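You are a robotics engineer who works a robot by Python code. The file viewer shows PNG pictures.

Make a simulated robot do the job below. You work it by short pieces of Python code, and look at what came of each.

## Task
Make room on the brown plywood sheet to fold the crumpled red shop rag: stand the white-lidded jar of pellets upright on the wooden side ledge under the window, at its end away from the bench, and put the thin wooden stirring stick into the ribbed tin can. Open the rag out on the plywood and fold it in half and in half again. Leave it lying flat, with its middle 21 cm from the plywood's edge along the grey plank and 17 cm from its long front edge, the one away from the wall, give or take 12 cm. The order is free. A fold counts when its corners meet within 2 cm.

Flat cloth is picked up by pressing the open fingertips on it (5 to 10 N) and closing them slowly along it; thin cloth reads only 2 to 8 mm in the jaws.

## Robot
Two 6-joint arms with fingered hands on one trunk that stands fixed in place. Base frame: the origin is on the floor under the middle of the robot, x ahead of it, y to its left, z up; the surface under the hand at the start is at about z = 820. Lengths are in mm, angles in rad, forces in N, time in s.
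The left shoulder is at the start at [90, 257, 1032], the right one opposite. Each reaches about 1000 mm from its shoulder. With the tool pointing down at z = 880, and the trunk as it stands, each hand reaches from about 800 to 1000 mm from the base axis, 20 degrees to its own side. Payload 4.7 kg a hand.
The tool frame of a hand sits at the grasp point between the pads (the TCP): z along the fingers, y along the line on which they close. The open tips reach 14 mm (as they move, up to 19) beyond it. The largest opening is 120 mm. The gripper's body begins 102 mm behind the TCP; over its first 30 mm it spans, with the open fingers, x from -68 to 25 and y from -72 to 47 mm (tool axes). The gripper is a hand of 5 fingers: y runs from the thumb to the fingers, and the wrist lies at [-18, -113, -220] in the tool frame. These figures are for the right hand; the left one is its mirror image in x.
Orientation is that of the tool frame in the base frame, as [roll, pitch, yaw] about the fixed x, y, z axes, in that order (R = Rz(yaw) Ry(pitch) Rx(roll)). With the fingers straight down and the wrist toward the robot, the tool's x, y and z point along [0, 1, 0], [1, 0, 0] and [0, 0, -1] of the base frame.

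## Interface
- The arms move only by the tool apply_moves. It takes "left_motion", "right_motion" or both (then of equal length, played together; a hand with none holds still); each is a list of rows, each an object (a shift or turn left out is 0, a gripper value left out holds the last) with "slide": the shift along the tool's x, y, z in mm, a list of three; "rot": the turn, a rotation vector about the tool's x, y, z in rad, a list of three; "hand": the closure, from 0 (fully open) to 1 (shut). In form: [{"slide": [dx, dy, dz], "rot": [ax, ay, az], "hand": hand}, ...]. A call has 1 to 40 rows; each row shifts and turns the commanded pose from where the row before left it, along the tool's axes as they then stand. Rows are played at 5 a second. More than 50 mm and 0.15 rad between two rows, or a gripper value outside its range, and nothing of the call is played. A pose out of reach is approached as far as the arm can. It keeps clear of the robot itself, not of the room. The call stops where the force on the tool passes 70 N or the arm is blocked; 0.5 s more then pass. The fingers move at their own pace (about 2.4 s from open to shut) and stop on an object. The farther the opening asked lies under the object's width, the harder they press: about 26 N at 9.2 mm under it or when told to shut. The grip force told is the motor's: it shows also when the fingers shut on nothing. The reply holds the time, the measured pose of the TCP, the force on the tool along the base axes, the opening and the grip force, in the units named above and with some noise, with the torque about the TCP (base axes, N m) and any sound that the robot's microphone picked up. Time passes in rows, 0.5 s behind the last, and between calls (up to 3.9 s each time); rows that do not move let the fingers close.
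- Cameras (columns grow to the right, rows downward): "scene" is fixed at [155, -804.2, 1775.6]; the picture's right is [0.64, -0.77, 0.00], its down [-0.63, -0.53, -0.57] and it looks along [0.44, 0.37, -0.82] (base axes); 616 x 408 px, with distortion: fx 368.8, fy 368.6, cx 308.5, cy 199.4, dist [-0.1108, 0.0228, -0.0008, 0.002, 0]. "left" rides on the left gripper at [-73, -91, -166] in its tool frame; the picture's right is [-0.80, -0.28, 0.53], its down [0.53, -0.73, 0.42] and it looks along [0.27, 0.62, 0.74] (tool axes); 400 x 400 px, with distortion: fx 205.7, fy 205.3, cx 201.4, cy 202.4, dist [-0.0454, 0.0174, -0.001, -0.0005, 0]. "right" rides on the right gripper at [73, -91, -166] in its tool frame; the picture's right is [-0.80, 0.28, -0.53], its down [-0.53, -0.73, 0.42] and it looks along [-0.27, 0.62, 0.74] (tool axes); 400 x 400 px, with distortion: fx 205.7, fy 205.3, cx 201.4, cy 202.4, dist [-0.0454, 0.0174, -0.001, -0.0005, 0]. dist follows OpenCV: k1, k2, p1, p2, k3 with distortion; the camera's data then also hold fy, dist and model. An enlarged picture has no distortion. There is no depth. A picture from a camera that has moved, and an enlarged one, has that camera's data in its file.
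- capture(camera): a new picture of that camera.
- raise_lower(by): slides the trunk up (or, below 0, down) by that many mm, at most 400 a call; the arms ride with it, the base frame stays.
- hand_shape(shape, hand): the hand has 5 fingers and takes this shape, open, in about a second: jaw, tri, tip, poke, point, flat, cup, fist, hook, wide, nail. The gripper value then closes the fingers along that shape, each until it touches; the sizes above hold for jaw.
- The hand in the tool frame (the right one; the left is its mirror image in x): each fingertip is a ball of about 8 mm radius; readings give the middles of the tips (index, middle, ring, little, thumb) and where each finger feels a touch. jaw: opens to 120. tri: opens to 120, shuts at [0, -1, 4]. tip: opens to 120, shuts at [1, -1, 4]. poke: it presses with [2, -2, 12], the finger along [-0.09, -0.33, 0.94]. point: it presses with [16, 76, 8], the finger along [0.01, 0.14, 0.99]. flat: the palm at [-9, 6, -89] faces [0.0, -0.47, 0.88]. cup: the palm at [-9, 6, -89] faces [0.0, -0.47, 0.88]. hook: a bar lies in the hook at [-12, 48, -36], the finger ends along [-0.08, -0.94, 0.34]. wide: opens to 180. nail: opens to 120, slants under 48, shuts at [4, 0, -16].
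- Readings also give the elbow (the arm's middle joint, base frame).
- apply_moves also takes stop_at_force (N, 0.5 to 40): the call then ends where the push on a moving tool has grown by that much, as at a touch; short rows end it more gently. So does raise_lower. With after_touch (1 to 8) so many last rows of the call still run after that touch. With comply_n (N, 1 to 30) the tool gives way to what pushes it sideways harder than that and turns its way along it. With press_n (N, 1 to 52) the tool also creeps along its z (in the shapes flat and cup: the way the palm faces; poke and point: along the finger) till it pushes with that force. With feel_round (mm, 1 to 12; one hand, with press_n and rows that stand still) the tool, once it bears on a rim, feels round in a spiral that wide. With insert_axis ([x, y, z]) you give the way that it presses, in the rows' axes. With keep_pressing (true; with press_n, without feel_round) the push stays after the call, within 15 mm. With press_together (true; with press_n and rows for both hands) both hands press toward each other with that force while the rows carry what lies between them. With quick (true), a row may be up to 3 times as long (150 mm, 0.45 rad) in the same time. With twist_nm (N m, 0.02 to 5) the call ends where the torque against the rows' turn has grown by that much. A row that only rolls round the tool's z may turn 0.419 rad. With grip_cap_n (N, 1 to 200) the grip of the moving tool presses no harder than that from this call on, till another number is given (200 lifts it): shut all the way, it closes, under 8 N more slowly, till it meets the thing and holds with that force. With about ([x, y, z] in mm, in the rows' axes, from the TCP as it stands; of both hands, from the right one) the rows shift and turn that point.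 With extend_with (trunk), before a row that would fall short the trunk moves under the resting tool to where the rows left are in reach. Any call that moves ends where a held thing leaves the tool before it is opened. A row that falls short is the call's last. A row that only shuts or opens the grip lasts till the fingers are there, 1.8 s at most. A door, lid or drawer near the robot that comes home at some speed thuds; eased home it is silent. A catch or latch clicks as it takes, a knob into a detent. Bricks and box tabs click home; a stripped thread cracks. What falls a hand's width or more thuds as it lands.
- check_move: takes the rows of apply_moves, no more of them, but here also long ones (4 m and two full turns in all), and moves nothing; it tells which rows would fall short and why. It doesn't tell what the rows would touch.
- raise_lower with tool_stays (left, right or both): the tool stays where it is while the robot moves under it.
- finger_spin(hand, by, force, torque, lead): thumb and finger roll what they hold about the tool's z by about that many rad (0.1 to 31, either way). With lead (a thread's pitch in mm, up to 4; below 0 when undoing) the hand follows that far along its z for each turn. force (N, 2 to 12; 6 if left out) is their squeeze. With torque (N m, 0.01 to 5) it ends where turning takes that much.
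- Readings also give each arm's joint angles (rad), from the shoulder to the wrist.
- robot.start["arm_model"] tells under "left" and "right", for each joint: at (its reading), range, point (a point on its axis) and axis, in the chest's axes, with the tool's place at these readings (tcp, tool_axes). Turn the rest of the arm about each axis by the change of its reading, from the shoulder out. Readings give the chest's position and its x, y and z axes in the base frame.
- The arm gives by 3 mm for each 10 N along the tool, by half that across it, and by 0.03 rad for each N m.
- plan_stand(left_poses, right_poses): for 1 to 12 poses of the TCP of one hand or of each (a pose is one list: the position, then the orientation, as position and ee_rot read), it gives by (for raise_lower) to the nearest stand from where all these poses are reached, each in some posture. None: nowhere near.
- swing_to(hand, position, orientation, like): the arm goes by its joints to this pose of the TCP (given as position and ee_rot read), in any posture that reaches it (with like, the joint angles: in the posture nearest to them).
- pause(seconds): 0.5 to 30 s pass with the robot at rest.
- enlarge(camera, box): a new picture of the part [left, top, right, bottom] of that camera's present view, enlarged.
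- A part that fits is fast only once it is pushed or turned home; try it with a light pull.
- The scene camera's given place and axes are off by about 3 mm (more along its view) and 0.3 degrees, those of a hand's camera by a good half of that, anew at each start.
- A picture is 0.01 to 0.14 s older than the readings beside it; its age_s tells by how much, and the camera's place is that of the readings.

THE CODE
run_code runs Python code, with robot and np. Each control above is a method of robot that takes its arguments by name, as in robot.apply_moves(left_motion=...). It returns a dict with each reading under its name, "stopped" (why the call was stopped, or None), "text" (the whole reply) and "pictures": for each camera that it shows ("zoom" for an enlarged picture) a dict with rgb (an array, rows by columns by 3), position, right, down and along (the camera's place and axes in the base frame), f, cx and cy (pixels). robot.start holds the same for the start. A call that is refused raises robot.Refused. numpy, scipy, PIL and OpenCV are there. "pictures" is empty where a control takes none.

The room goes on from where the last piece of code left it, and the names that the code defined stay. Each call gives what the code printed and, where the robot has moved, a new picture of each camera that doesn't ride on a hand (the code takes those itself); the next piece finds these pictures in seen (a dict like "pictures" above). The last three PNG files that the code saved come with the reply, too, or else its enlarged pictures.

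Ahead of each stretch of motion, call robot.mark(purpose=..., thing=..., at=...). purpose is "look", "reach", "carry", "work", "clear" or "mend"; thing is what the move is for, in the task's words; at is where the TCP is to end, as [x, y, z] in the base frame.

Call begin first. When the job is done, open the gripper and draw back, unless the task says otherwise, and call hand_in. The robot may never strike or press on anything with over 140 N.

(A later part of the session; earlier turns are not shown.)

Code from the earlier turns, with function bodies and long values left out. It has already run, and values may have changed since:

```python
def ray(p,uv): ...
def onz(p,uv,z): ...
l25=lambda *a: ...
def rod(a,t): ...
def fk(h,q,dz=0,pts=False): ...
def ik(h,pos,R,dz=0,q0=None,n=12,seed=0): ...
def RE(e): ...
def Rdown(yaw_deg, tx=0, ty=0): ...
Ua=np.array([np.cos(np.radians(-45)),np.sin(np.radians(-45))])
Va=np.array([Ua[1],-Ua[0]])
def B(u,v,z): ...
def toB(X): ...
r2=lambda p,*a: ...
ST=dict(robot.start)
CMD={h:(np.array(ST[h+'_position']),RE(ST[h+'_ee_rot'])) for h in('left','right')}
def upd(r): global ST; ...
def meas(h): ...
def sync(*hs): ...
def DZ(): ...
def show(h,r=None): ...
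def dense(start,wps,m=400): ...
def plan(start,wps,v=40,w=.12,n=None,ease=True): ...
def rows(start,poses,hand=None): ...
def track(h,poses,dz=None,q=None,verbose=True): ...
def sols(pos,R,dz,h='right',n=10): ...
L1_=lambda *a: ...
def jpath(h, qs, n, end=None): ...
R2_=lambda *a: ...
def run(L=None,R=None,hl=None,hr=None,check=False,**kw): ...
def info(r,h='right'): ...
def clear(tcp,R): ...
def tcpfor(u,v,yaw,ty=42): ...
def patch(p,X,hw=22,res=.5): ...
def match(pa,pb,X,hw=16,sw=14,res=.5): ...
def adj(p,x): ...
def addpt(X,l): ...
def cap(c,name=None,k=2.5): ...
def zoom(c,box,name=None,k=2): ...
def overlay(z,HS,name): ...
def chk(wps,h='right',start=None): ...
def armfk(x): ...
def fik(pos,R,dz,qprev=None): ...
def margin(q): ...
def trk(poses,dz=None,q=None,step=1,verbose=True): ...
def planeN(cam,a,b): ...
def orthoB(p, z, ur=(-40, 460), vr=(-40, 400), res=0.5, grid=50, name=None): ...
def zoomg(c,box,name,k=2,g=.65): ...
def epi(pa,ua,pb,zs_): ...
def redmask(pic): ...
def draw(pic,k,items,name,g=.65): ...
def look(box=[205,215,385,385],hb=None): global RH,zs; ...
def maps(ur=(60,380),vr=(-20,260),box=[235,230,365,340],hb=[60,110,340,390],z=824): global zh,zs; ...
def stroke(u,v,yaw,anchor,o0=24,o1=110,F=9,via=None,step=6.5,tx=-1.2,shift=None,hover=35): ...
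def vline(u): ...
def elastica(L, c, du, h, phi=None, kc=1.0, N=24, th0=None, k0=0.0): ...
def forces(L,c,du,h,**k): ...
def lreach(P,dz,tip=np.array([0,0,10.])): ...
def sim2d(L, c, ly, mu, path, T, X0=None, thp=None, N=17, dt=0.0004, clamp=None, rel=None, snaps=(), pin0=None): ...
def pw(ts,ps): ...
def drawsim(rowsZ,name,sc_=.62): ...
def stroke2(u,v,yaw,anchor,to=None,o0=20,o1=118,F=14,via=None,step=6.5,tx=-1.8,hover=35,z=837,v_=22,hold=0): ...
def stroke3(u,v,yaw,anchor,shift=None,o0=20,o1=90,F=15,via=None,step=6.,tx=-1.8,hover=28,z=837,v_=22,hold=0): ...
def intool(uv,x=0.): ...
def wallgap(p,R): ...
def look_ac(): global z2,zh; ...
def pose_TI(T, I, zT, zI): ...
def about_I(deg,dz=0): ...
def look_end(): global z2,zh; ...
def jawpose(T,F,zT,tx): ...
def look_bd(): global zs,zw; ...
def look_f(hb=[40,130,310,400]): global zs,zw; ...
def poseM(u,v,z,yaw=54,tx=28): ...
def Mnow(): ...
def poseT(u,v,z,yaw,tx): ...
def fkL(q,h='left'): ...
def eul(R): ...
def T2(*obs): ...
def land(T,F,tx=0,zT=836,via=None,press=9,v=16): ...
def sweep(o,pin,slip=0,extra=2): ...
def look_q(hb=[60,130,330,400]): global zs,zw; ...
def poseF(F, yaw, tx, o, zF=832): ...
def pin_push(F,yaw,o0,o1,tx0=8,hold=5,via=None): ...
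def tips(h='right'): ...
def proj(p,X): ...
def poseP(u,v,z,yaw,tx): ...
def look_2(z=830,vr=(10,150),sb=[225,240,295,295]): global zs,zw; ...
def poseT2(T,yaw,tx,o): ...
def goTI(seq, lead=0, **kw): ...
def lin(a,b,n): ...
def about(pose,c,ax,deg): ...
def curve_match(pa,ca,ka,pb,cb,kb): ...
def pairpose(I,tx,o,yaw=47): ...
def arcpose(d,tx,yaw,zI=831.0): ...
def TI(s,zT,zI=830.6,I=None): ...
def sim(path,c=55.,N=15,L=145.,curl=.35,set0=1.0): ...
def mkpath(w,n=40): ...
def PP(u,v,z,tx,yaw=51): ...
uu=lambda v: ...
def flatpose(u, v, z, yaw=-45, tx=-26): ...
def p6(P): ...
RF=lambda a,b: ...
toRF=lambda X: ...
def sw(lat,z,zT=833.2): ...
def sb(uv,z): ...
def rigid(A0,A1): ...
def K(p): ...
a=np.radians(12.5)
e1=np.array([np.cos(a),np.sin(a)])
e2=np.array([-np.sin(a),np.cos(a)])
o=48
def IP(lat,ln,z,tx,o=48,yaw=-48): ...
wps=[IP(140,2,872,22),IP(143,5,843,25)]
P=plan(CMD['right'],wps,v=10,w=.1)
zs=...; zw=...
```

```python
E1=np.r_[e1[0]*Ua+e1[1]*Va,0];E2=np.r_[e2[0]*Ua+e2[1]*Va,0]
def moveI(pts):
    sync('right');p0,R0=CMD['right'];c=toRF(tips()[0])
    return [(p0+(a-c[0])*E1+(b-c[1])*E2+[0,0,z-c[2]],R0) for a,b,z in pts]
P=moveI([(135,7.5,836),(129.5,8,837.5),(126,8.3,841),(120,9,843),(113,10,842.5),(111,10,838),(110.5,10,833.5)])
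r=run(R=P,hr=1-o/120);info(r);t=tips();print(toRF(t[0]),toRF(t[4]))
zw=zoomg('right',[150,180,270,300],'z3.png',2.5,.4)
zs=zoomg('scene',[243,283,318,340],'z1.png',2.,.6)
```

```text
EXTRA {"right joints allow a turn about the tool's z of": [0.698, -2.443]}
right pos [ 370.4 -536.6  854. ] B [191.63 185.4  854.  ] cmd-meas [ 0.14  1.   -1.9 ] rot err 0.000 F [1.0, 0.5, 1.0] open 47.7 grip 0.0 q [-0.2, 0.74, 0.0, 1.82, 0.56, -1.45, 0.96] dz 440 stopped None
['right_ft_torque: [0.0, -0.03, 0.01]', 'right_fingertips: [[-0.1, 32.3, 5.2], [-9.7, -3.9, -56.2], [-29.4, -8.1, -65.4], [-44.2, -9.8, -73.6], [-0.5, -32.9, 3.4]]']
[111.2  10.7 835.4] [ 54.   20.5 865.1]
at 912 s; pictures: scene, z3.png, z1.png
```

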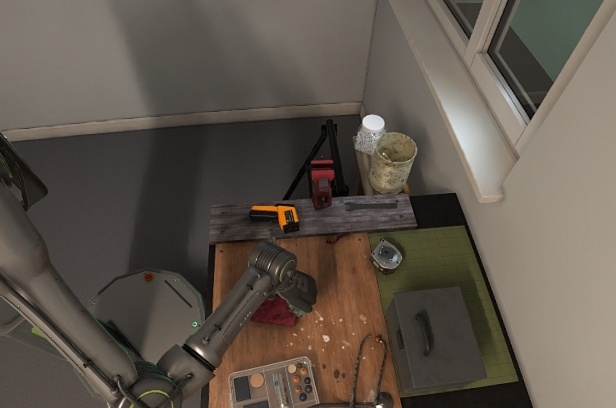

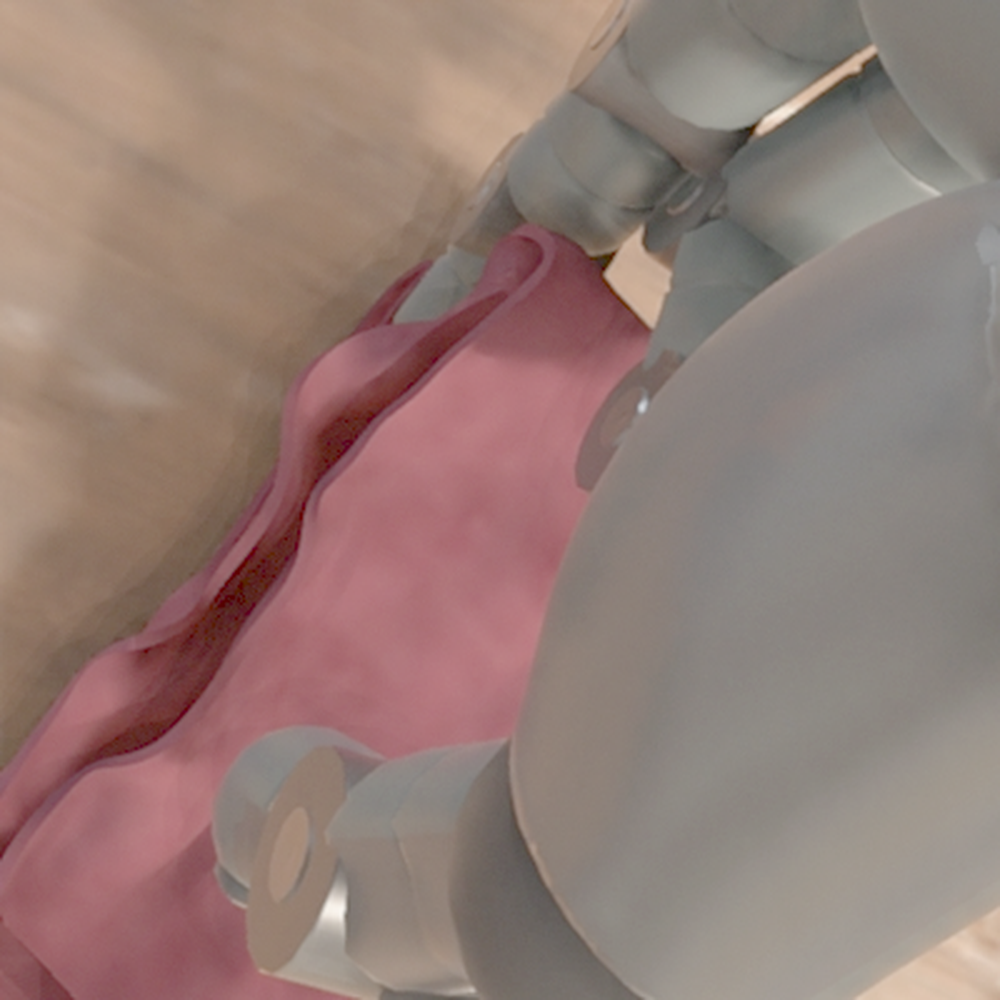

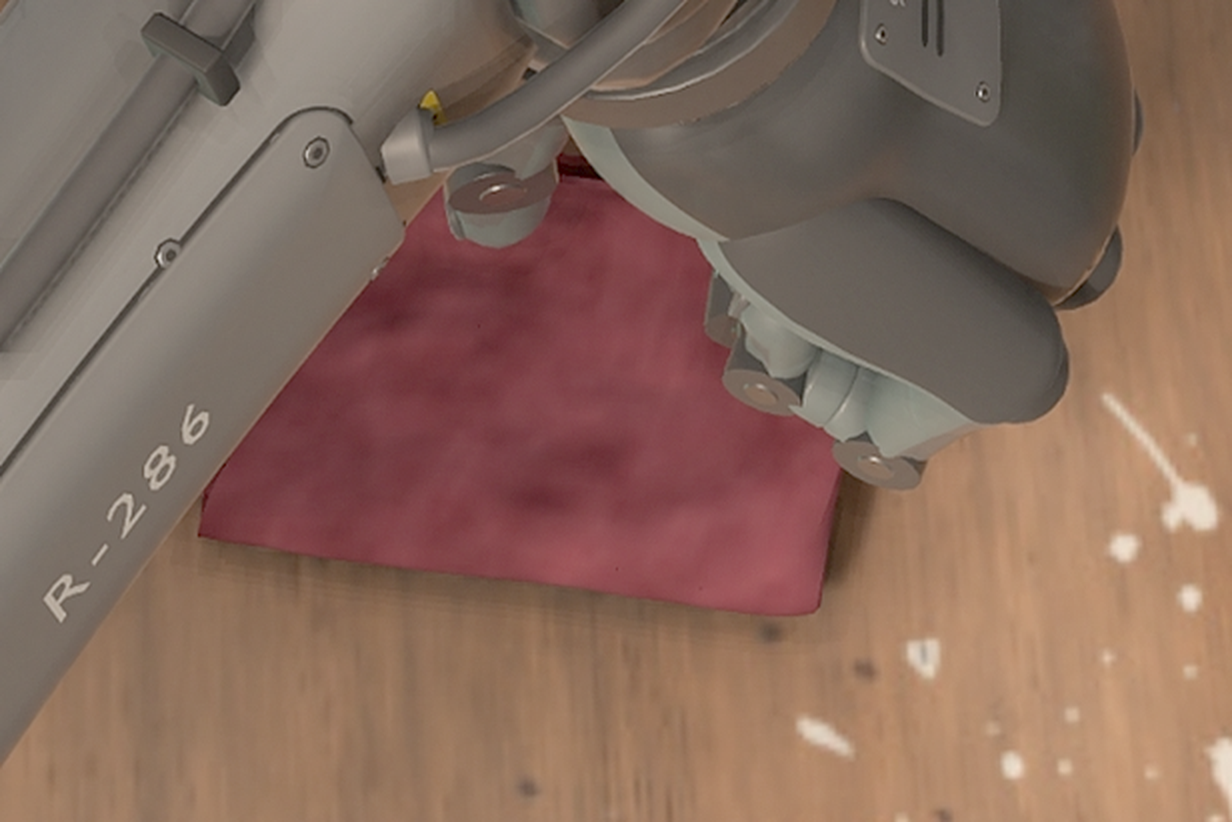

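```python
t=tips();I=t[0][:2].copy();sp=np.linalg.norm(t[0]-t[4]);dirT=(t[4][:2]-I);dirT/=np.linalg.norm(dirT)
def ti(s,zT,zI):
    rh=np.sqrt(s**2-(zT-zI)**2);T=I+dirT*rh;return ((*T,zT),(*I,zI))
seq=[ti(sp,zT,zI) for zT,zI in [(862,832.5),(856,830.6),(849,830.2),(843,830.2),(838.5,830.2),(836,830.2),(835,830.2)]]
P,H=goTI(seq)
if run(R=P,hr=1-o/120,check=True):
    robot.mark(purpose='work',thing='red shop rag',at=[float(x) for x in P[-1][0]])
    r=run(R=P,hr=1-o/120);info(r);t=tips();print(toRF(t[0]),toRF(t[4]))
    zw=zoomg('right',[120,180,290,350],'z3.png',2.5,.4)
    zs=zoomg('scene',[243,283,318,340],'z1.png',2.,.6)
```

```text
every row is in reach
EXTRA {"right joints allow a turn about the tool's z of": [1.222, -3.142]}
right pos [ 367.4 -532.7  838.1] B [186.75 184.77 838.1 ] cmd-meas [-0.27 -0.3  -1.04] rot err 0.006 F [-0.1, 0.3, 3.5] open 46.5 grip 0.0 q [-0.34, 0.53, 0.0, 1.96, 0.01, -1.24, 1.02] dz 441 stopped None
['right_ft_torque: [-0.01, 0.04, -0.02]', 'right_fingertips: [[-0.1, 32.3, 5.2], [-9.7, -3.9, -56.2], [-29.4, -8.1, -65.4], [-44.2, -9.8, -73.6], [0.8, -32.7, 3.5]]']
[111.4  10.4 831.6] [ 47.2  19.8 835.9]
at 914 s; pictures: scene, z3.png, z1.png
```

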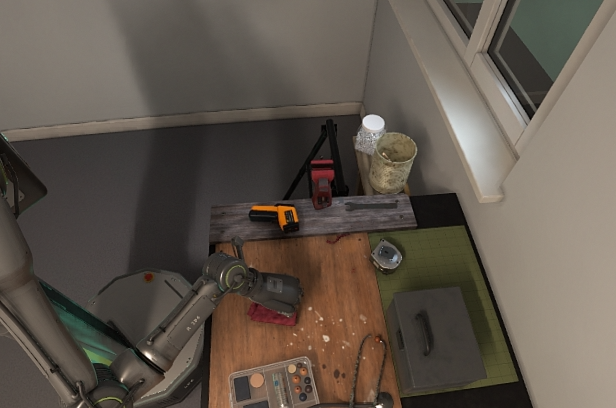

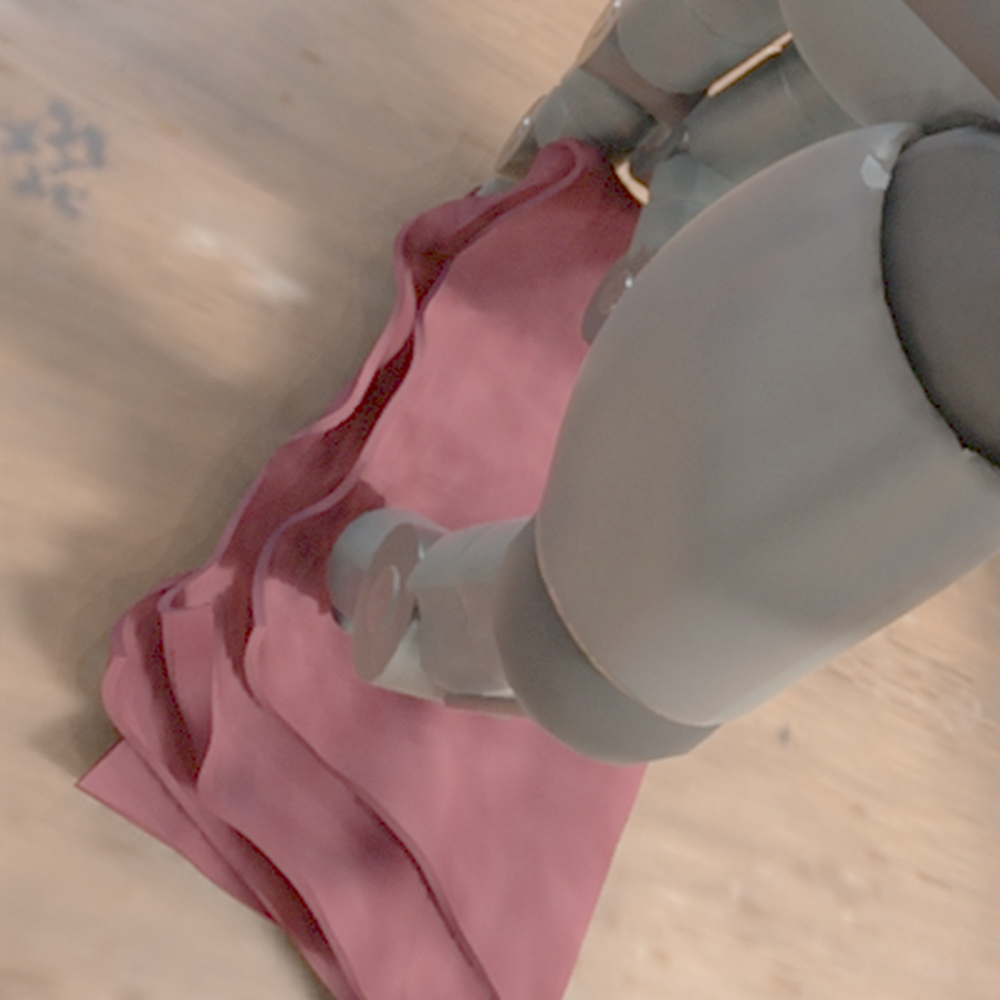

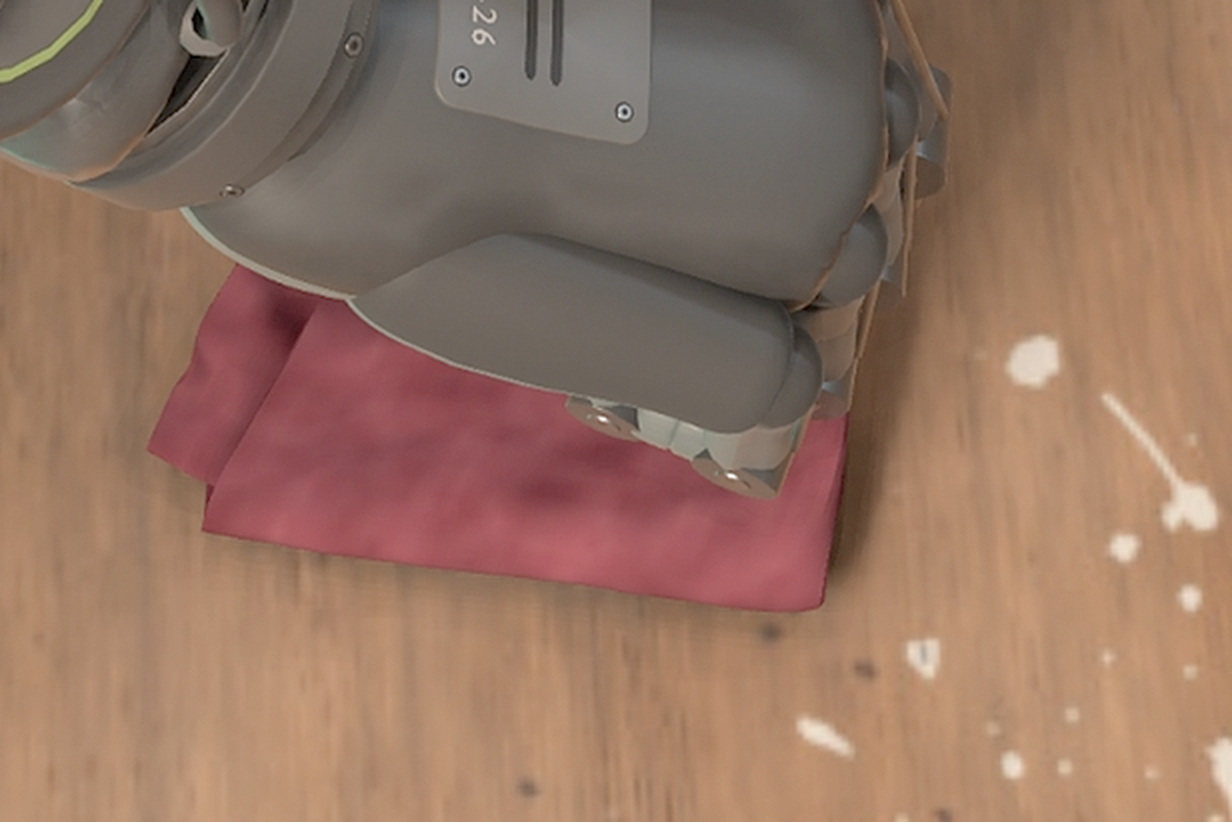

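```python
c0={'D':(77,785),'A':(210,605),'C':(263,628),'B':(125,658)}
for k,uv in c0.items(): print(k,[toRF(toB(onz(zw,np.array(uv)/2.5,z))) for z in (830,840,848)])
keep=CMD['right'];pm,Rm=meas('right')
t=tips();I=t[0][:2].copy();sp=np.linalg.norm(t[0]-t[4]);dirT=(t[4][:2]-I);dirT/=np.linalg.norm(dirT)
ds=[0,4.5,9,14,14]
seq=[ti(sp+d,835.2,829.6) for d in ds]
P,H=goTI(seq);CMD['right']=keep
r=run(R=P,hr=[1-(o+d)/120 for d in ds]);info(r);t=tips();print(toRF(t[0]),toRF(t[4]))
zw=zoomg('right',[120,180,290,350],'z3.png',2.5,.4)
zs=zoomg('scene',[243,283,318,340],'z1.png',2.,.6)
```

```text
D [array([  1.2,  -1.4, 830. ]), array([  0.3,  -3.8, 840. ]), array([ -0.5,  -5.7, 848. ])]
A [array([ 28.7,   1. , 830. ]), array([ 26.2,  -1.5, 840. ]), array([ 24.2,  -3.5, 848. ])]
C [array([ 30.4,   9.7, 830. ]), array([ 27.8,   6.7, 840. ]), array([ 25.8,   4.3, 848. ])]
B [array([ 16.6,  -5.3, 830. ]), array([ 14.8,  -7.5, 840. ]), array([ 13.3,  -9.2, 848. ])]
EXTRA {"right joints allow a turn about the tool's z of": [1.047, -3.142]}
right pos [ 364.7 -526.9  837.4] B [180.74 182.57 837.4 ] cmd-meas [-1.85 -0.54 -0.67] rot err 0.006 F [-0.1, 0.3, 1.7] open 59.4 grip 7.4 q [-0.35, 0.52, 0.0, 1.97, -0.0, -1.24, 1.02] dz 441 stopped None
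['right_ft_torque: [0.05, -0.01, 0.0]', 'right_fingertips: [[0.3, 37.1, 4.4], [-9.1, -4.2, -58.2], [-28.9, -9.0, -66.6], [-43.2, -10.4, -74.7], [-0.4, -37.9, 3.3]]']
[109.8   8.3 831.4] [ 36.   21.  835.7]
at 917 s; pictures: scene, z3.png, z1.png
```

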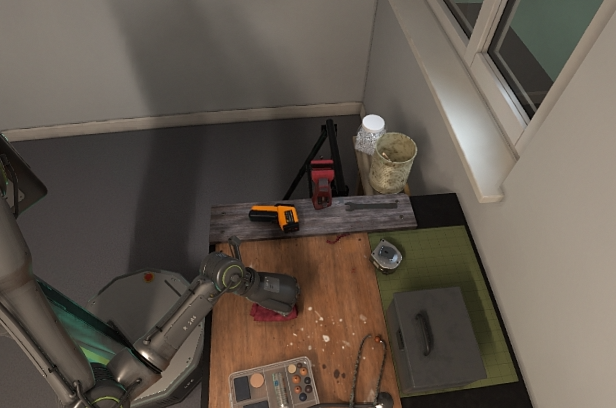

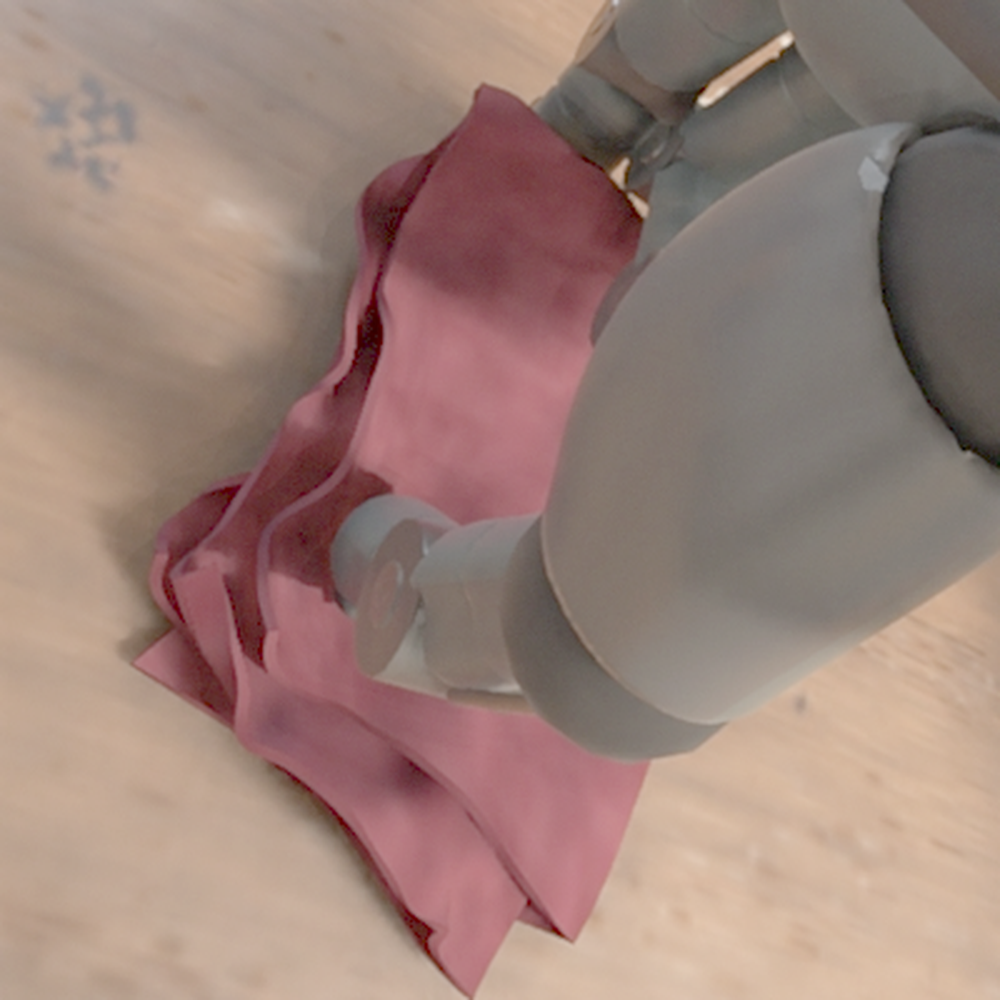

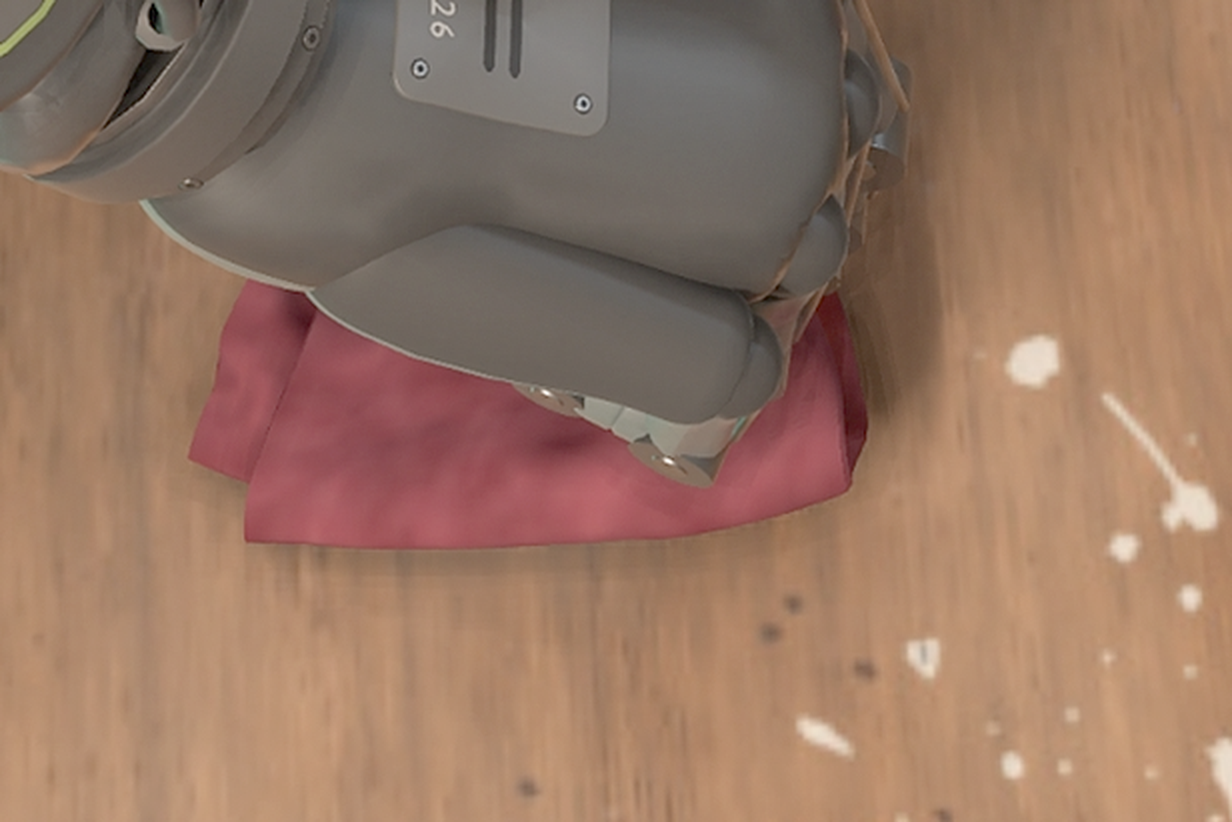

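```python
c0={'D':(133,663),'A':(217,565),'C':(272,633),'B':(163,552),'HR':(483,85),'loopC':(574,940),'loopA':(470,995)}
for k,uv in c0.items(): print(k,[toRF(toB(onz(zw,np.array(uv)/2.5,z))) for z in (830,840,848,865)])
print('loopC',toRF(T2((zw,(574,940),2.5),(zs,(245,540),2))[0]),'loopA',toRF(T2((zw,(470,997),2.5),(zs,(188,458),2))[0]))
print('hloop',[toRF(toB(onz(zs,np.array((850,487))/2,z))) for z in (830,840,850)])
```

```text
D [array([  9.1,  -5. , 830. ]), array([  7.3,  -7.2, 840. ]), array([  5.8,  -8.9, 848. ]), array([  2.7, -12.7, 865. ])]
A [array([ 26. ,  -2.4, 830. ]), array([ 23.2,  -4.8, 840. ]), array([ 21. ,  -6.6, 848. ]), array([ 16.2, -10.6, 865. ])]
C [array([ 22.9,  10.1, 830. ]), array([ 20.3,   7. , 840. ]), array([ 18.2,   4.6, 848. ]), array([ 13.8,  -0.6, 865. ])]
B [array([ 23. , -10.2, 830. ]), array([ 20.4, -12.1, 840. ]), array([ 18.3, -13.6, 848. ]), array([ 13.9, -16.9, 865. ])]
HR [array([130. ,  -9.3, 830. ]), array([121.4, -11.3, 840. ]), array([114.4, -12.8, 848. ]), array([ 99.7, -16.2, 865. ])]
loopC [array([ 13.3,  75.5, 830. ]), array([ 11.2,  68.7, 840. ]), array([  9.6,  63.3, 848. ]), array([  6.1,  51.8, 865. ])]
loopA [array([ -0.3,  62.3, 830. ]), array([ -1.6,  56.3, 840. ]), array([ -2.6,  51.5, 848. ]), array([ -4.8,  41.3, 865. ])]
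loopC [ 13.4  76.8 828.2] loopA [ -0.5  63.5 828.3]
hloop [array([122.4,  53.4, 830. ]), array([123.2,  56.4, 840. ]), array([123.9,  59.4, 850. ])]
at 917 s; pictures: none, as the robot has not moved
```

```python
keep=CMD['right']
t=tips();I=t[0][:2].copy();sp=np.linalg.norm(t[0]-t[4]);dirT=(t[4][:2]-I);dirT/=np.linalg.norm(dirT)
seq=[ti(sp,zT,zI) for zT,zI in [(839,830.8),(847,831),(856,832),(864,835),(869,839)]]
P,H=goTI(seq);CMD['right']=keep
pl,Rl=P[-1]
P+=[(pl+a*E1-b*E2+[0,0,c],Rl) for a,b,c in [(6,2,1),(14,5,2),(24,9,4),(32,14,12),(36,22,28),(36,30,45)]]
robot.mark(purpose='clear',thing='red shop rag',at=[float(x) for x in P[-1][0]])
if run(R=P,hr=1-62/120,check=True):
    r=run(R=P,hr=1-62/120);info(r);t=tips();print(toRF(t[0]),toRF(t[4]))
    zw=zoomg('right',[150,220,330,400],'z3.png',2.5,.4)
    zs=zoomg('scene',[243,283,318,340],'z1.png',2.,.6)
```

```text
every row is in reach
EXTRA {"right joints allow a turn about the tool's z of": [0.698, -2.443]}
right pos [ 412.5 -544.   900.6] B [226.63 160.87 900.6 ] cmd-meas [-0.26 -0.33  1.64] rot err 0.001 F [0.1, -0.2, 0.1] open 60.8 grip 0.2 q [-0.12, 0.8, 0.0, 1.86, 0.59, -1.52, 1.01] dz 441 stopped None
['right_ft_torque: [-0.05, -0.03, -0.02]', 'right_fingertips: [[0.3, 39.5, 5.5], [-10.3, -4.2, -56.1], [-29.8, -9.0, -65.5], [-43.3, -9.8, -73.8], [0.7, -39.8, 2.6]]']
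[147.3 -22.6 880.2] [ 76.2 -11.1 913.6]
at 919 s; pictures: scene, z3.png, z1.png
```

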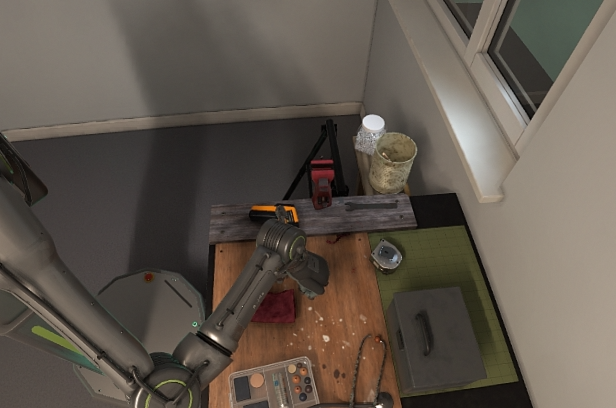

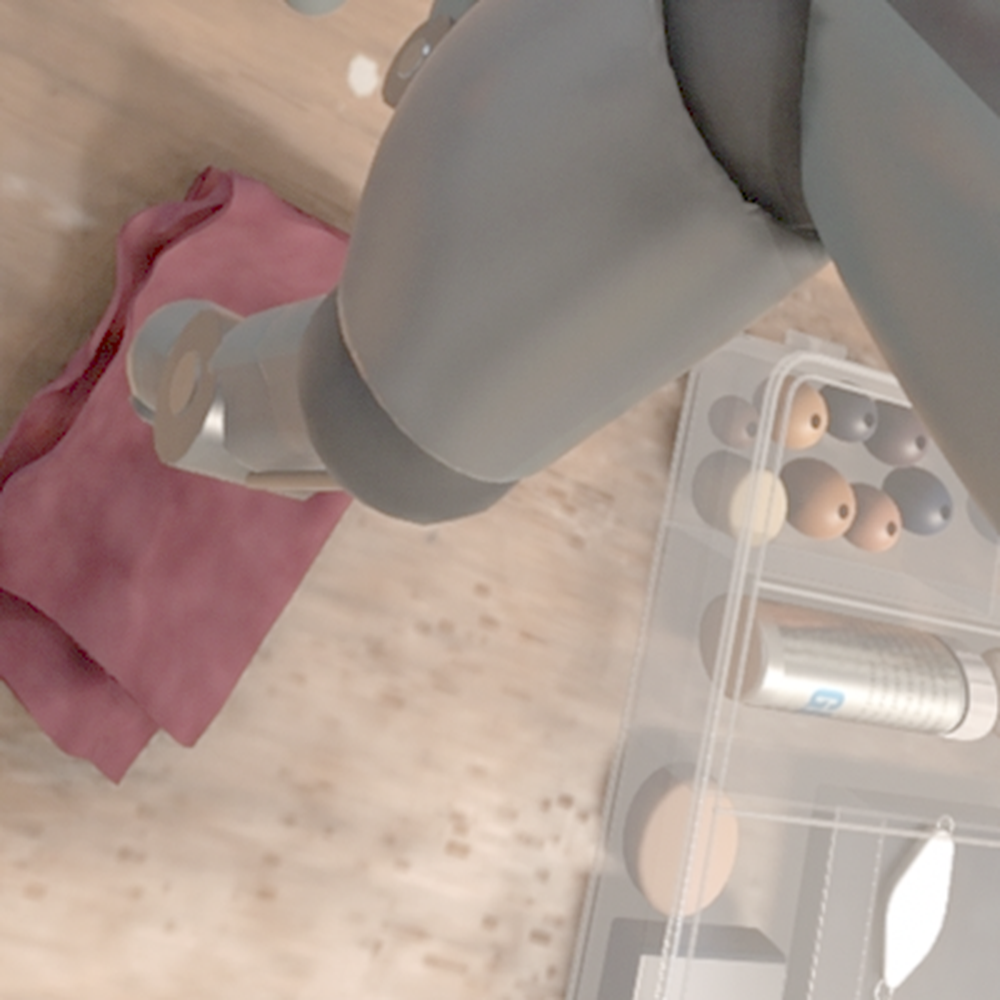

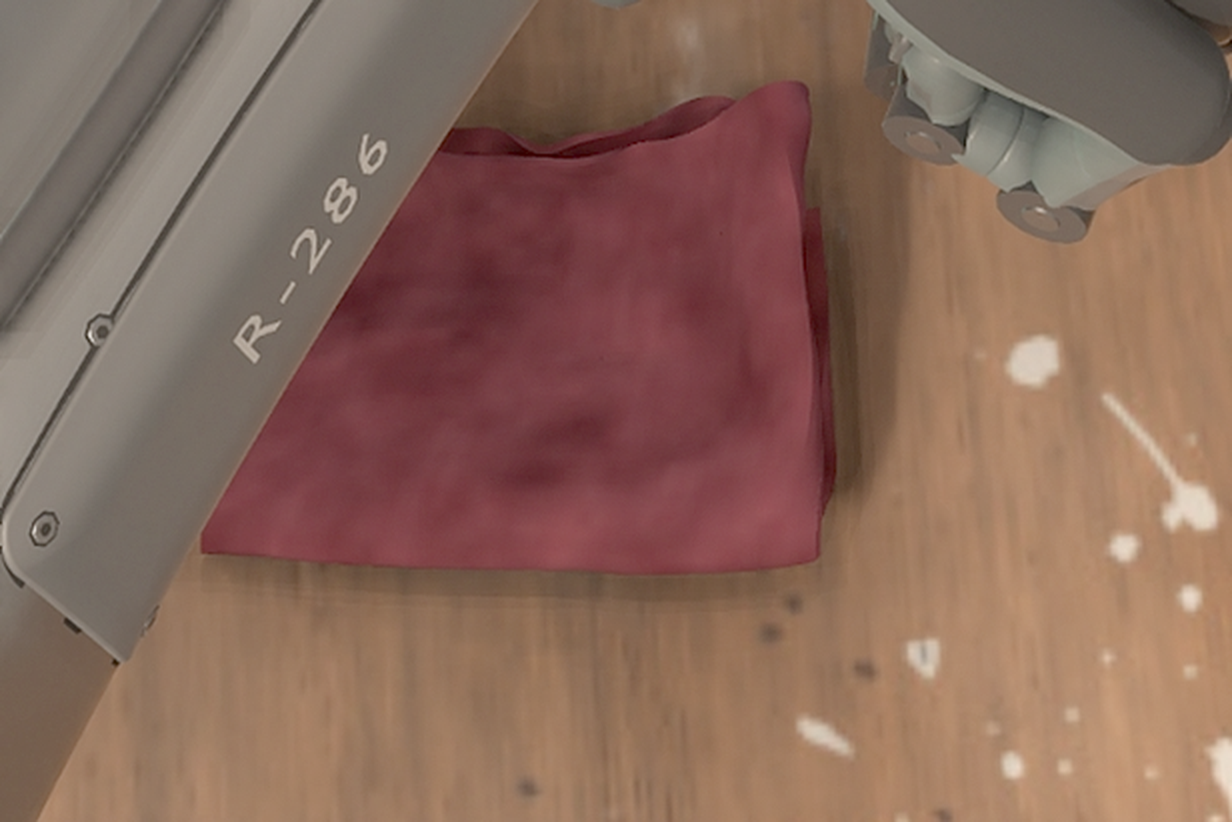

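```python
print(np.round(toB(zw['position'])))
print('HR',T2((zw,(232,178),2.5),(zs,(800,85),2)),'HL',T2((zw,(210,167),2.5),(zs,(820,208),2)))
print('loopC',T2((zw,(191,747),2.5),(zs,(201,552),2)),'hloop',np.round(sb((818,557),832),1))
zw2=zoomg('right',[115,285,185,355],'z2.png',2.5,.35)
zw3=zoomg('right',[165,240,210,285],'z4.png',2.5,.35)
```

```text
[ 209.   88. 1089.]
HR (array([216.5, 168.8, 870.4]), [0.1, 0.1]) HL (array([218.1, 177.5, 829.4]), [0.0, 0.0])
loopC (array([100.5, 232.3, 829.2]), [0.1, 0.1]) hloop [213.5 244. ]
at 919 s; pictures: z2.png, z4.png
```

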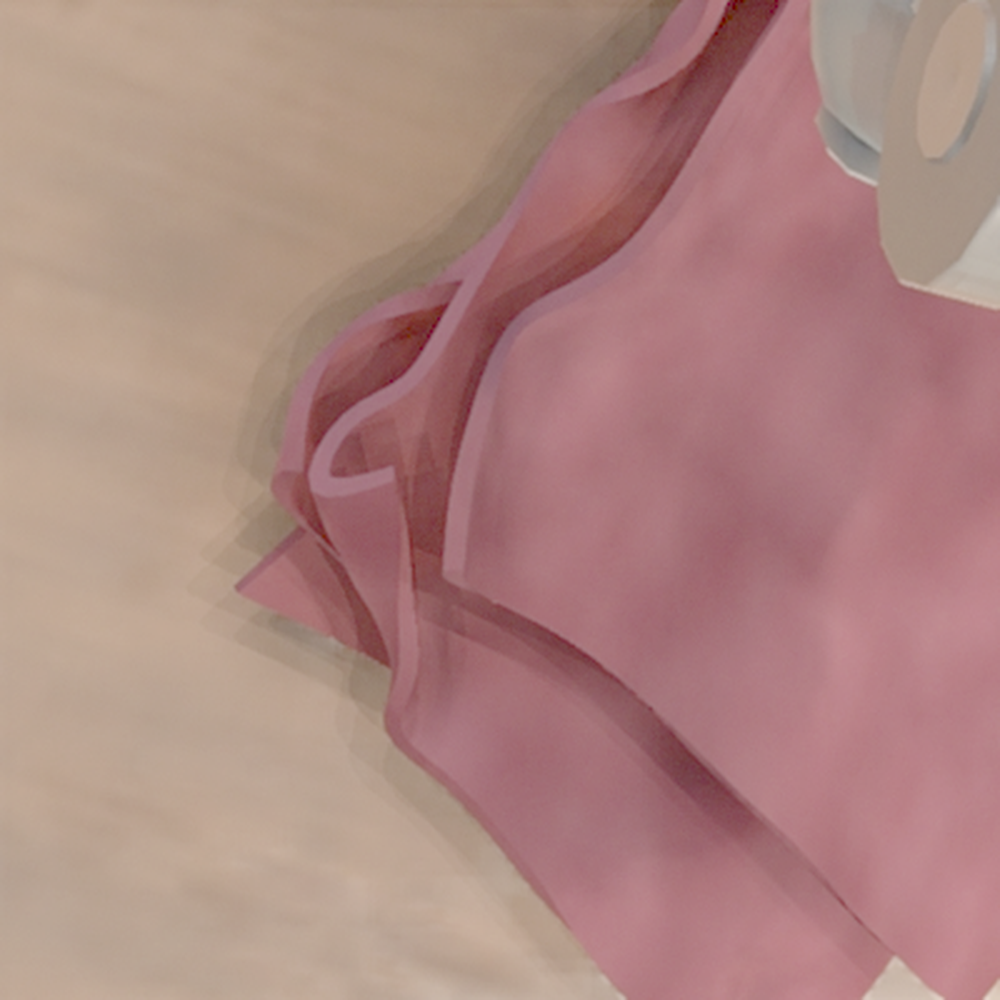

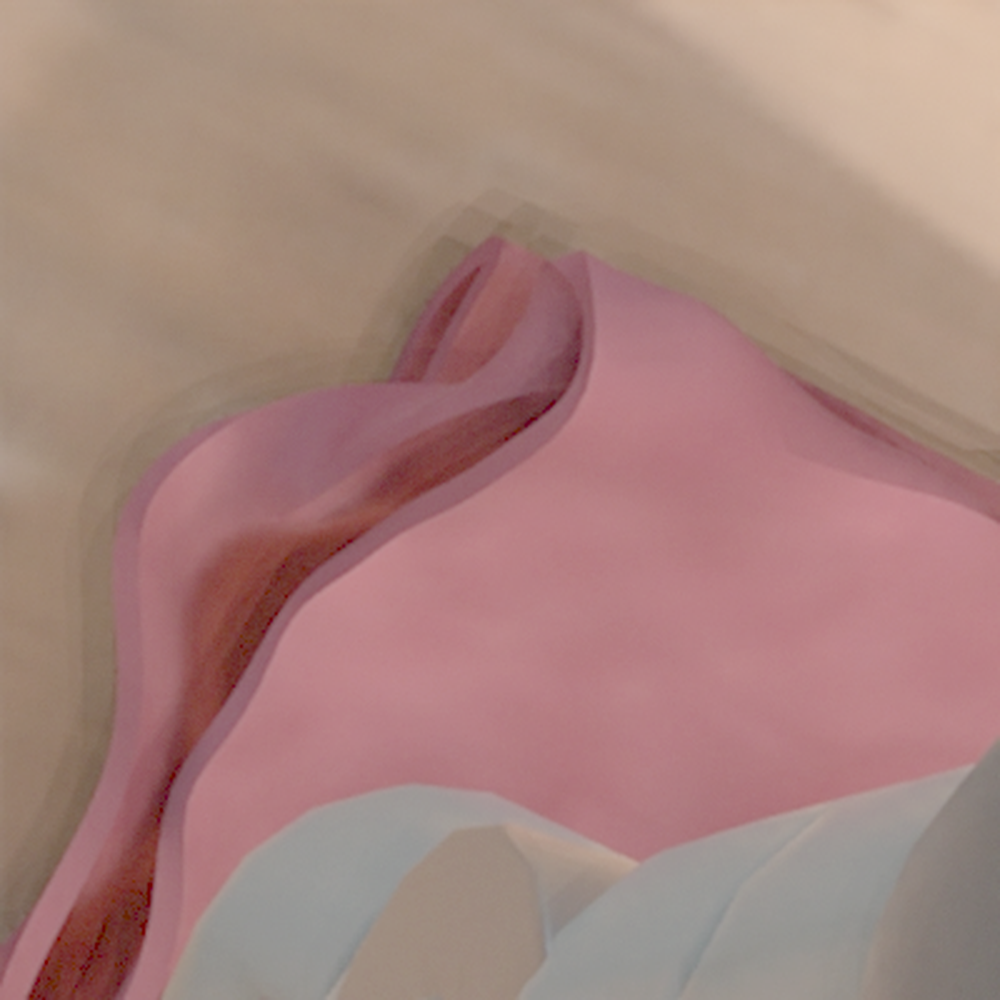

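```python
c0={'D':(235,590),'B':(292,478),'A':(392,470),'C':(452,578)}
for k,uv in c0.items(): print(k,[np.round(toB(onz(zw2,np.array(uv)/2.5,z)),1) for z in (826,831,838,845,852)])
```

```text
D [array([112. , 154.9, 826. ]), array([113.8, 153.7, 831. ]), array([116.4, 151.9, 838. ]), array([119. , 150.1, 845. ]), array([121.5, 148.3, 852. ])]
B [array([121.2, 155.1, 826. ]), array([122.9, 153.8, 831. ]), array([125.2, 152. , 838. ]), array([127.6, 150.2, 845. ]), array([129.9, 148.4, 852. ])]
A [array([124.3, 162.7, 826. ]), array([125.9, 161.3, 831. ]), array([128.2, 159.3, 838. ]), array([130.4, 157.3, 845. ]), array([132.7, 155.4, 852. ])]
C [array([118.1, 171.8, 826. ]), array([119.8, 170.2, 831. ]), array([122.2, 168. , 838. ]), array([124.6, 165.8, 845. ]), array([127. , 163.5, 852. ])]
at 919 s; pictures: none, as the robot has not moved
```

```python
sync('right')
goal=(B(112,172,905),Rdown(-51,tx=-14))
P=plan(CMD['right'],[(B(175,165,915),Rdown(-50,tx=8)),goal],v=16,w=.1);print(len(P))
if run(R=P,hr=1-62/120,check=True):
    robot.mark(purpose='reach',thing='red shop rag',at=[float(x) for x in P[-1][0]])
    r=run(R=P,hr=list(np.linspace(1-62/120,.1,len(P))))
    r=upd(robot.hand_shape(shape='flat',hand='right'));info(r);print(np.round(tips(),1))
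    print(ST['right_joint angles'],np.round(toB(np.array(ST['right_elbow']))))
    zw=zoomg('right',[100,150,300,350],'z3.png',2.5,.4)
    zs=zoomg('scene',[200,240,330,345],'z1.png',2.,.6)
```

```text
10
every row is in reach
EXTRA {"right joints allow a turn about the tool's z of": [1.047, -3.316]}
right pos [ 323.4 -469.7  904.8] B [111.09 171.33 904.8 ] cmd-meas [ 0.17 -1.12  0.2 ] rot err 0.003 F [-0.4, -0.1, 0.7] open 107.3 grip 0.2 q [-0.52, 0.21, 0.0, 2.26, -0.48, -1.18, 0.97] dz 440 stopped None
['right_ft_torque: [-0.01, -0.01, -0.01]', 'right_fingertips: [[13.3, 111.2, -26.2], [-13.1, 123.1, -22.2], [-39.8, 107.7, -20.1], [-67.7, 82.0, -35.9], [57.0, 62.0, -53.5]]']
[[213.6 168.8 957.4]
 [223.3 196.3 956.3]
 [206.2 221.4 950.3]
 [174.8 246.2 959.3]
 [164.  119.9 972.3]]
[-0.518, 0.215, 0.0, 2.26, -0.478, -1.183, 0.969] [-291.  400. 1067.]
at 923 s; pictures: scene, z3.png, z1.png
```

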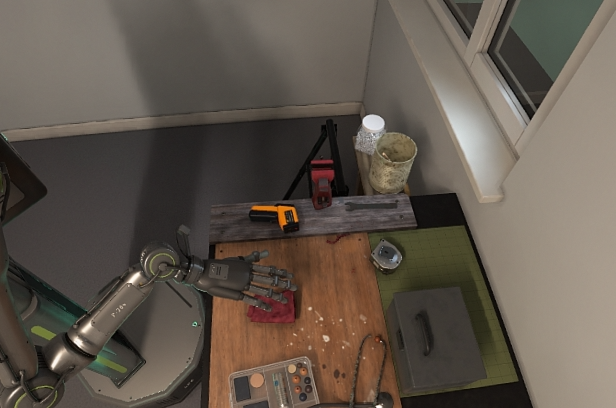

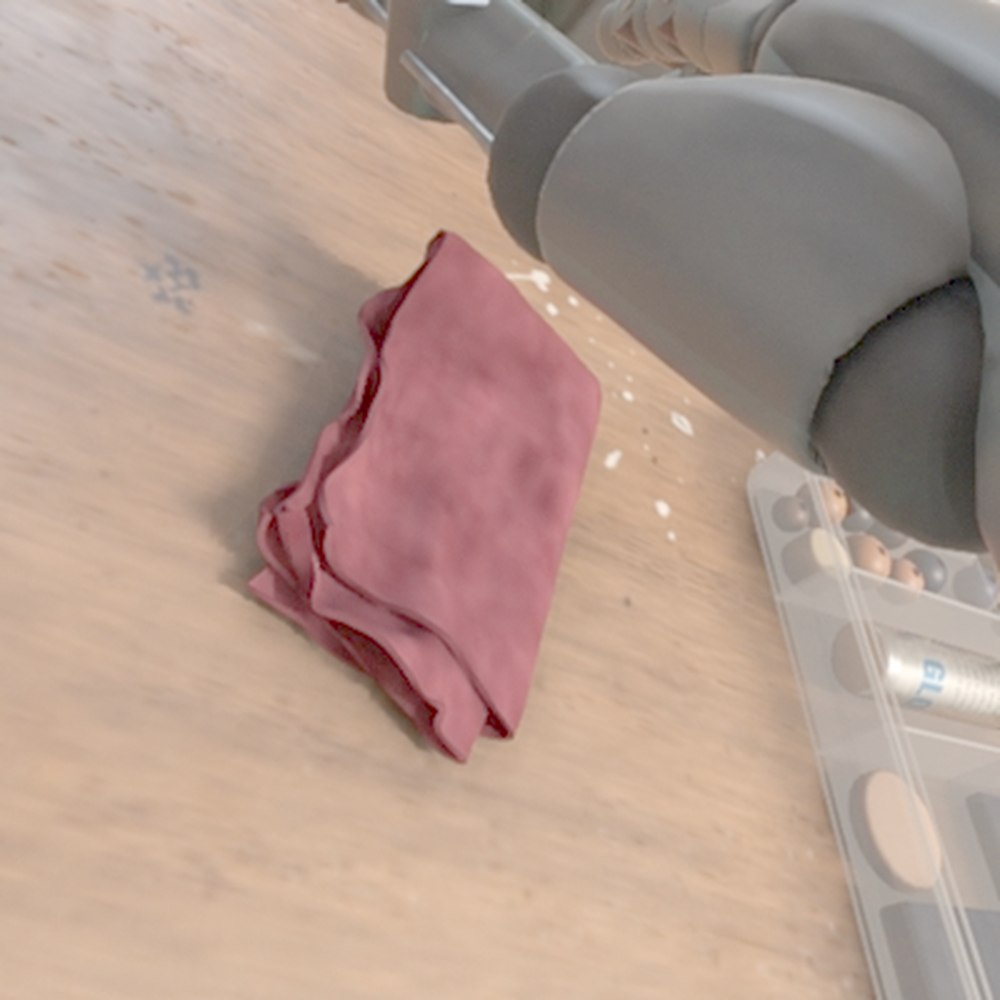

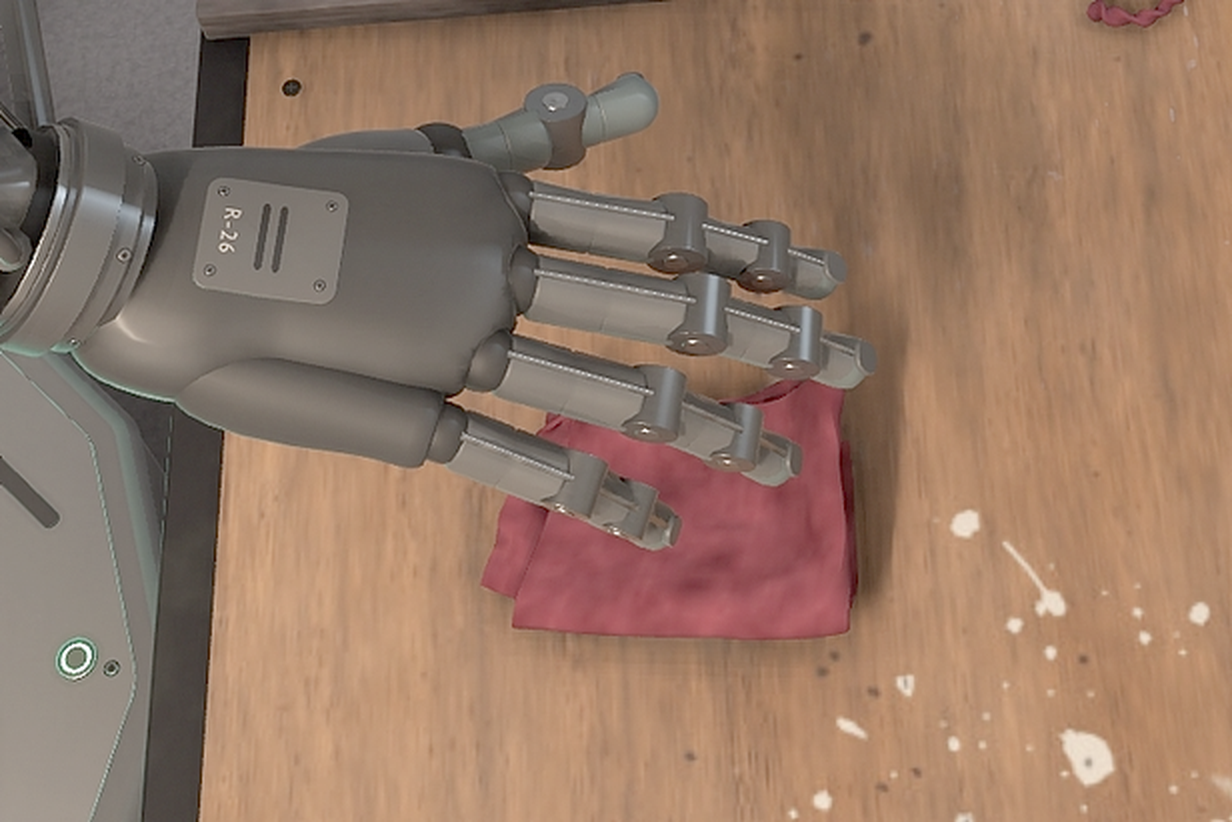

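```python
r=upd(robot.pause(seconds=.5));print(ST['right_opening'],ST['right_fingertips'])
pm,Rm=meas('right');nP=np.array([0,-.47,.883]);P0=np.array([-9,6,-89.])
print('tips n',np.round([(np.array(t)-P0)@nP for t in ST['right_fingertips']],1))
zw=zoomg('right',[100,150,300,350],'z3.png',2.5,.4)
for uv in [(490,170),(540,255),(650,360),(800,465),(880,525),(980,552)]:
    o_,v_=ray(zw,np.array(uv)/2.5);v_=v_/np.linalg.norm(v_);ot=Rm.T@(o_-pm);vt=Rm.T@v_
    print(uv,[(np.round(ot+vt*d).tolist(),round(float((ot+vt*d-P0)@nP),1)) for d in (80,110,140)])
```

```text
0.0 [[14.4, 114.1, -29.0], [-13.3, 126.1, -22.9], [-38.6, 115.5, -29.4], [-66.0, 90.1, -44.1], [49.0, 67.0, -55.1]]
tips n [2.2 1.9 1.2 0.1 1.3]
(490, 170) [([57.0, -37.0, -112.0], 0.2), ([51.0, -17.0, -90.0], 9.3), ([44.0, 4.0, -69.0], 18.5)]
(540, 255) [([50.0, -41.0, -111.0], 2.8), ([41.0, -22.0, -89.0], 12.9), ([32.0, -3.0, -68.0], 23.0)]
(650, 360) [([39.0, -45.0, -113.0], 3.1), ([26.0, -28.0, -92.0], 13.4), ([13.0, -10.0, -71.0], 23.6)]
(800, 465) [([27.0, -50.0, -118.0], 0.9), ([10.0, -34.0, -99.0], 10.3), ([-7.0, -19.0, -80.0], 19.7)]
(880, 525) [([22.0, -53.0, -121.0], -0.3), ([3.0, -38.0, -103.0], 8.6), ([-17.0, -24.0, -85.0], 17.6)]
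(980, 552) [([17.0, -54.0, -125.0], -4.1), ([-4.0, -39.0, -109.0], 3.5), ([-25.0, -25.0, -93.0], 11.0)]
at 924 s; pictures: scene, z3.png
```

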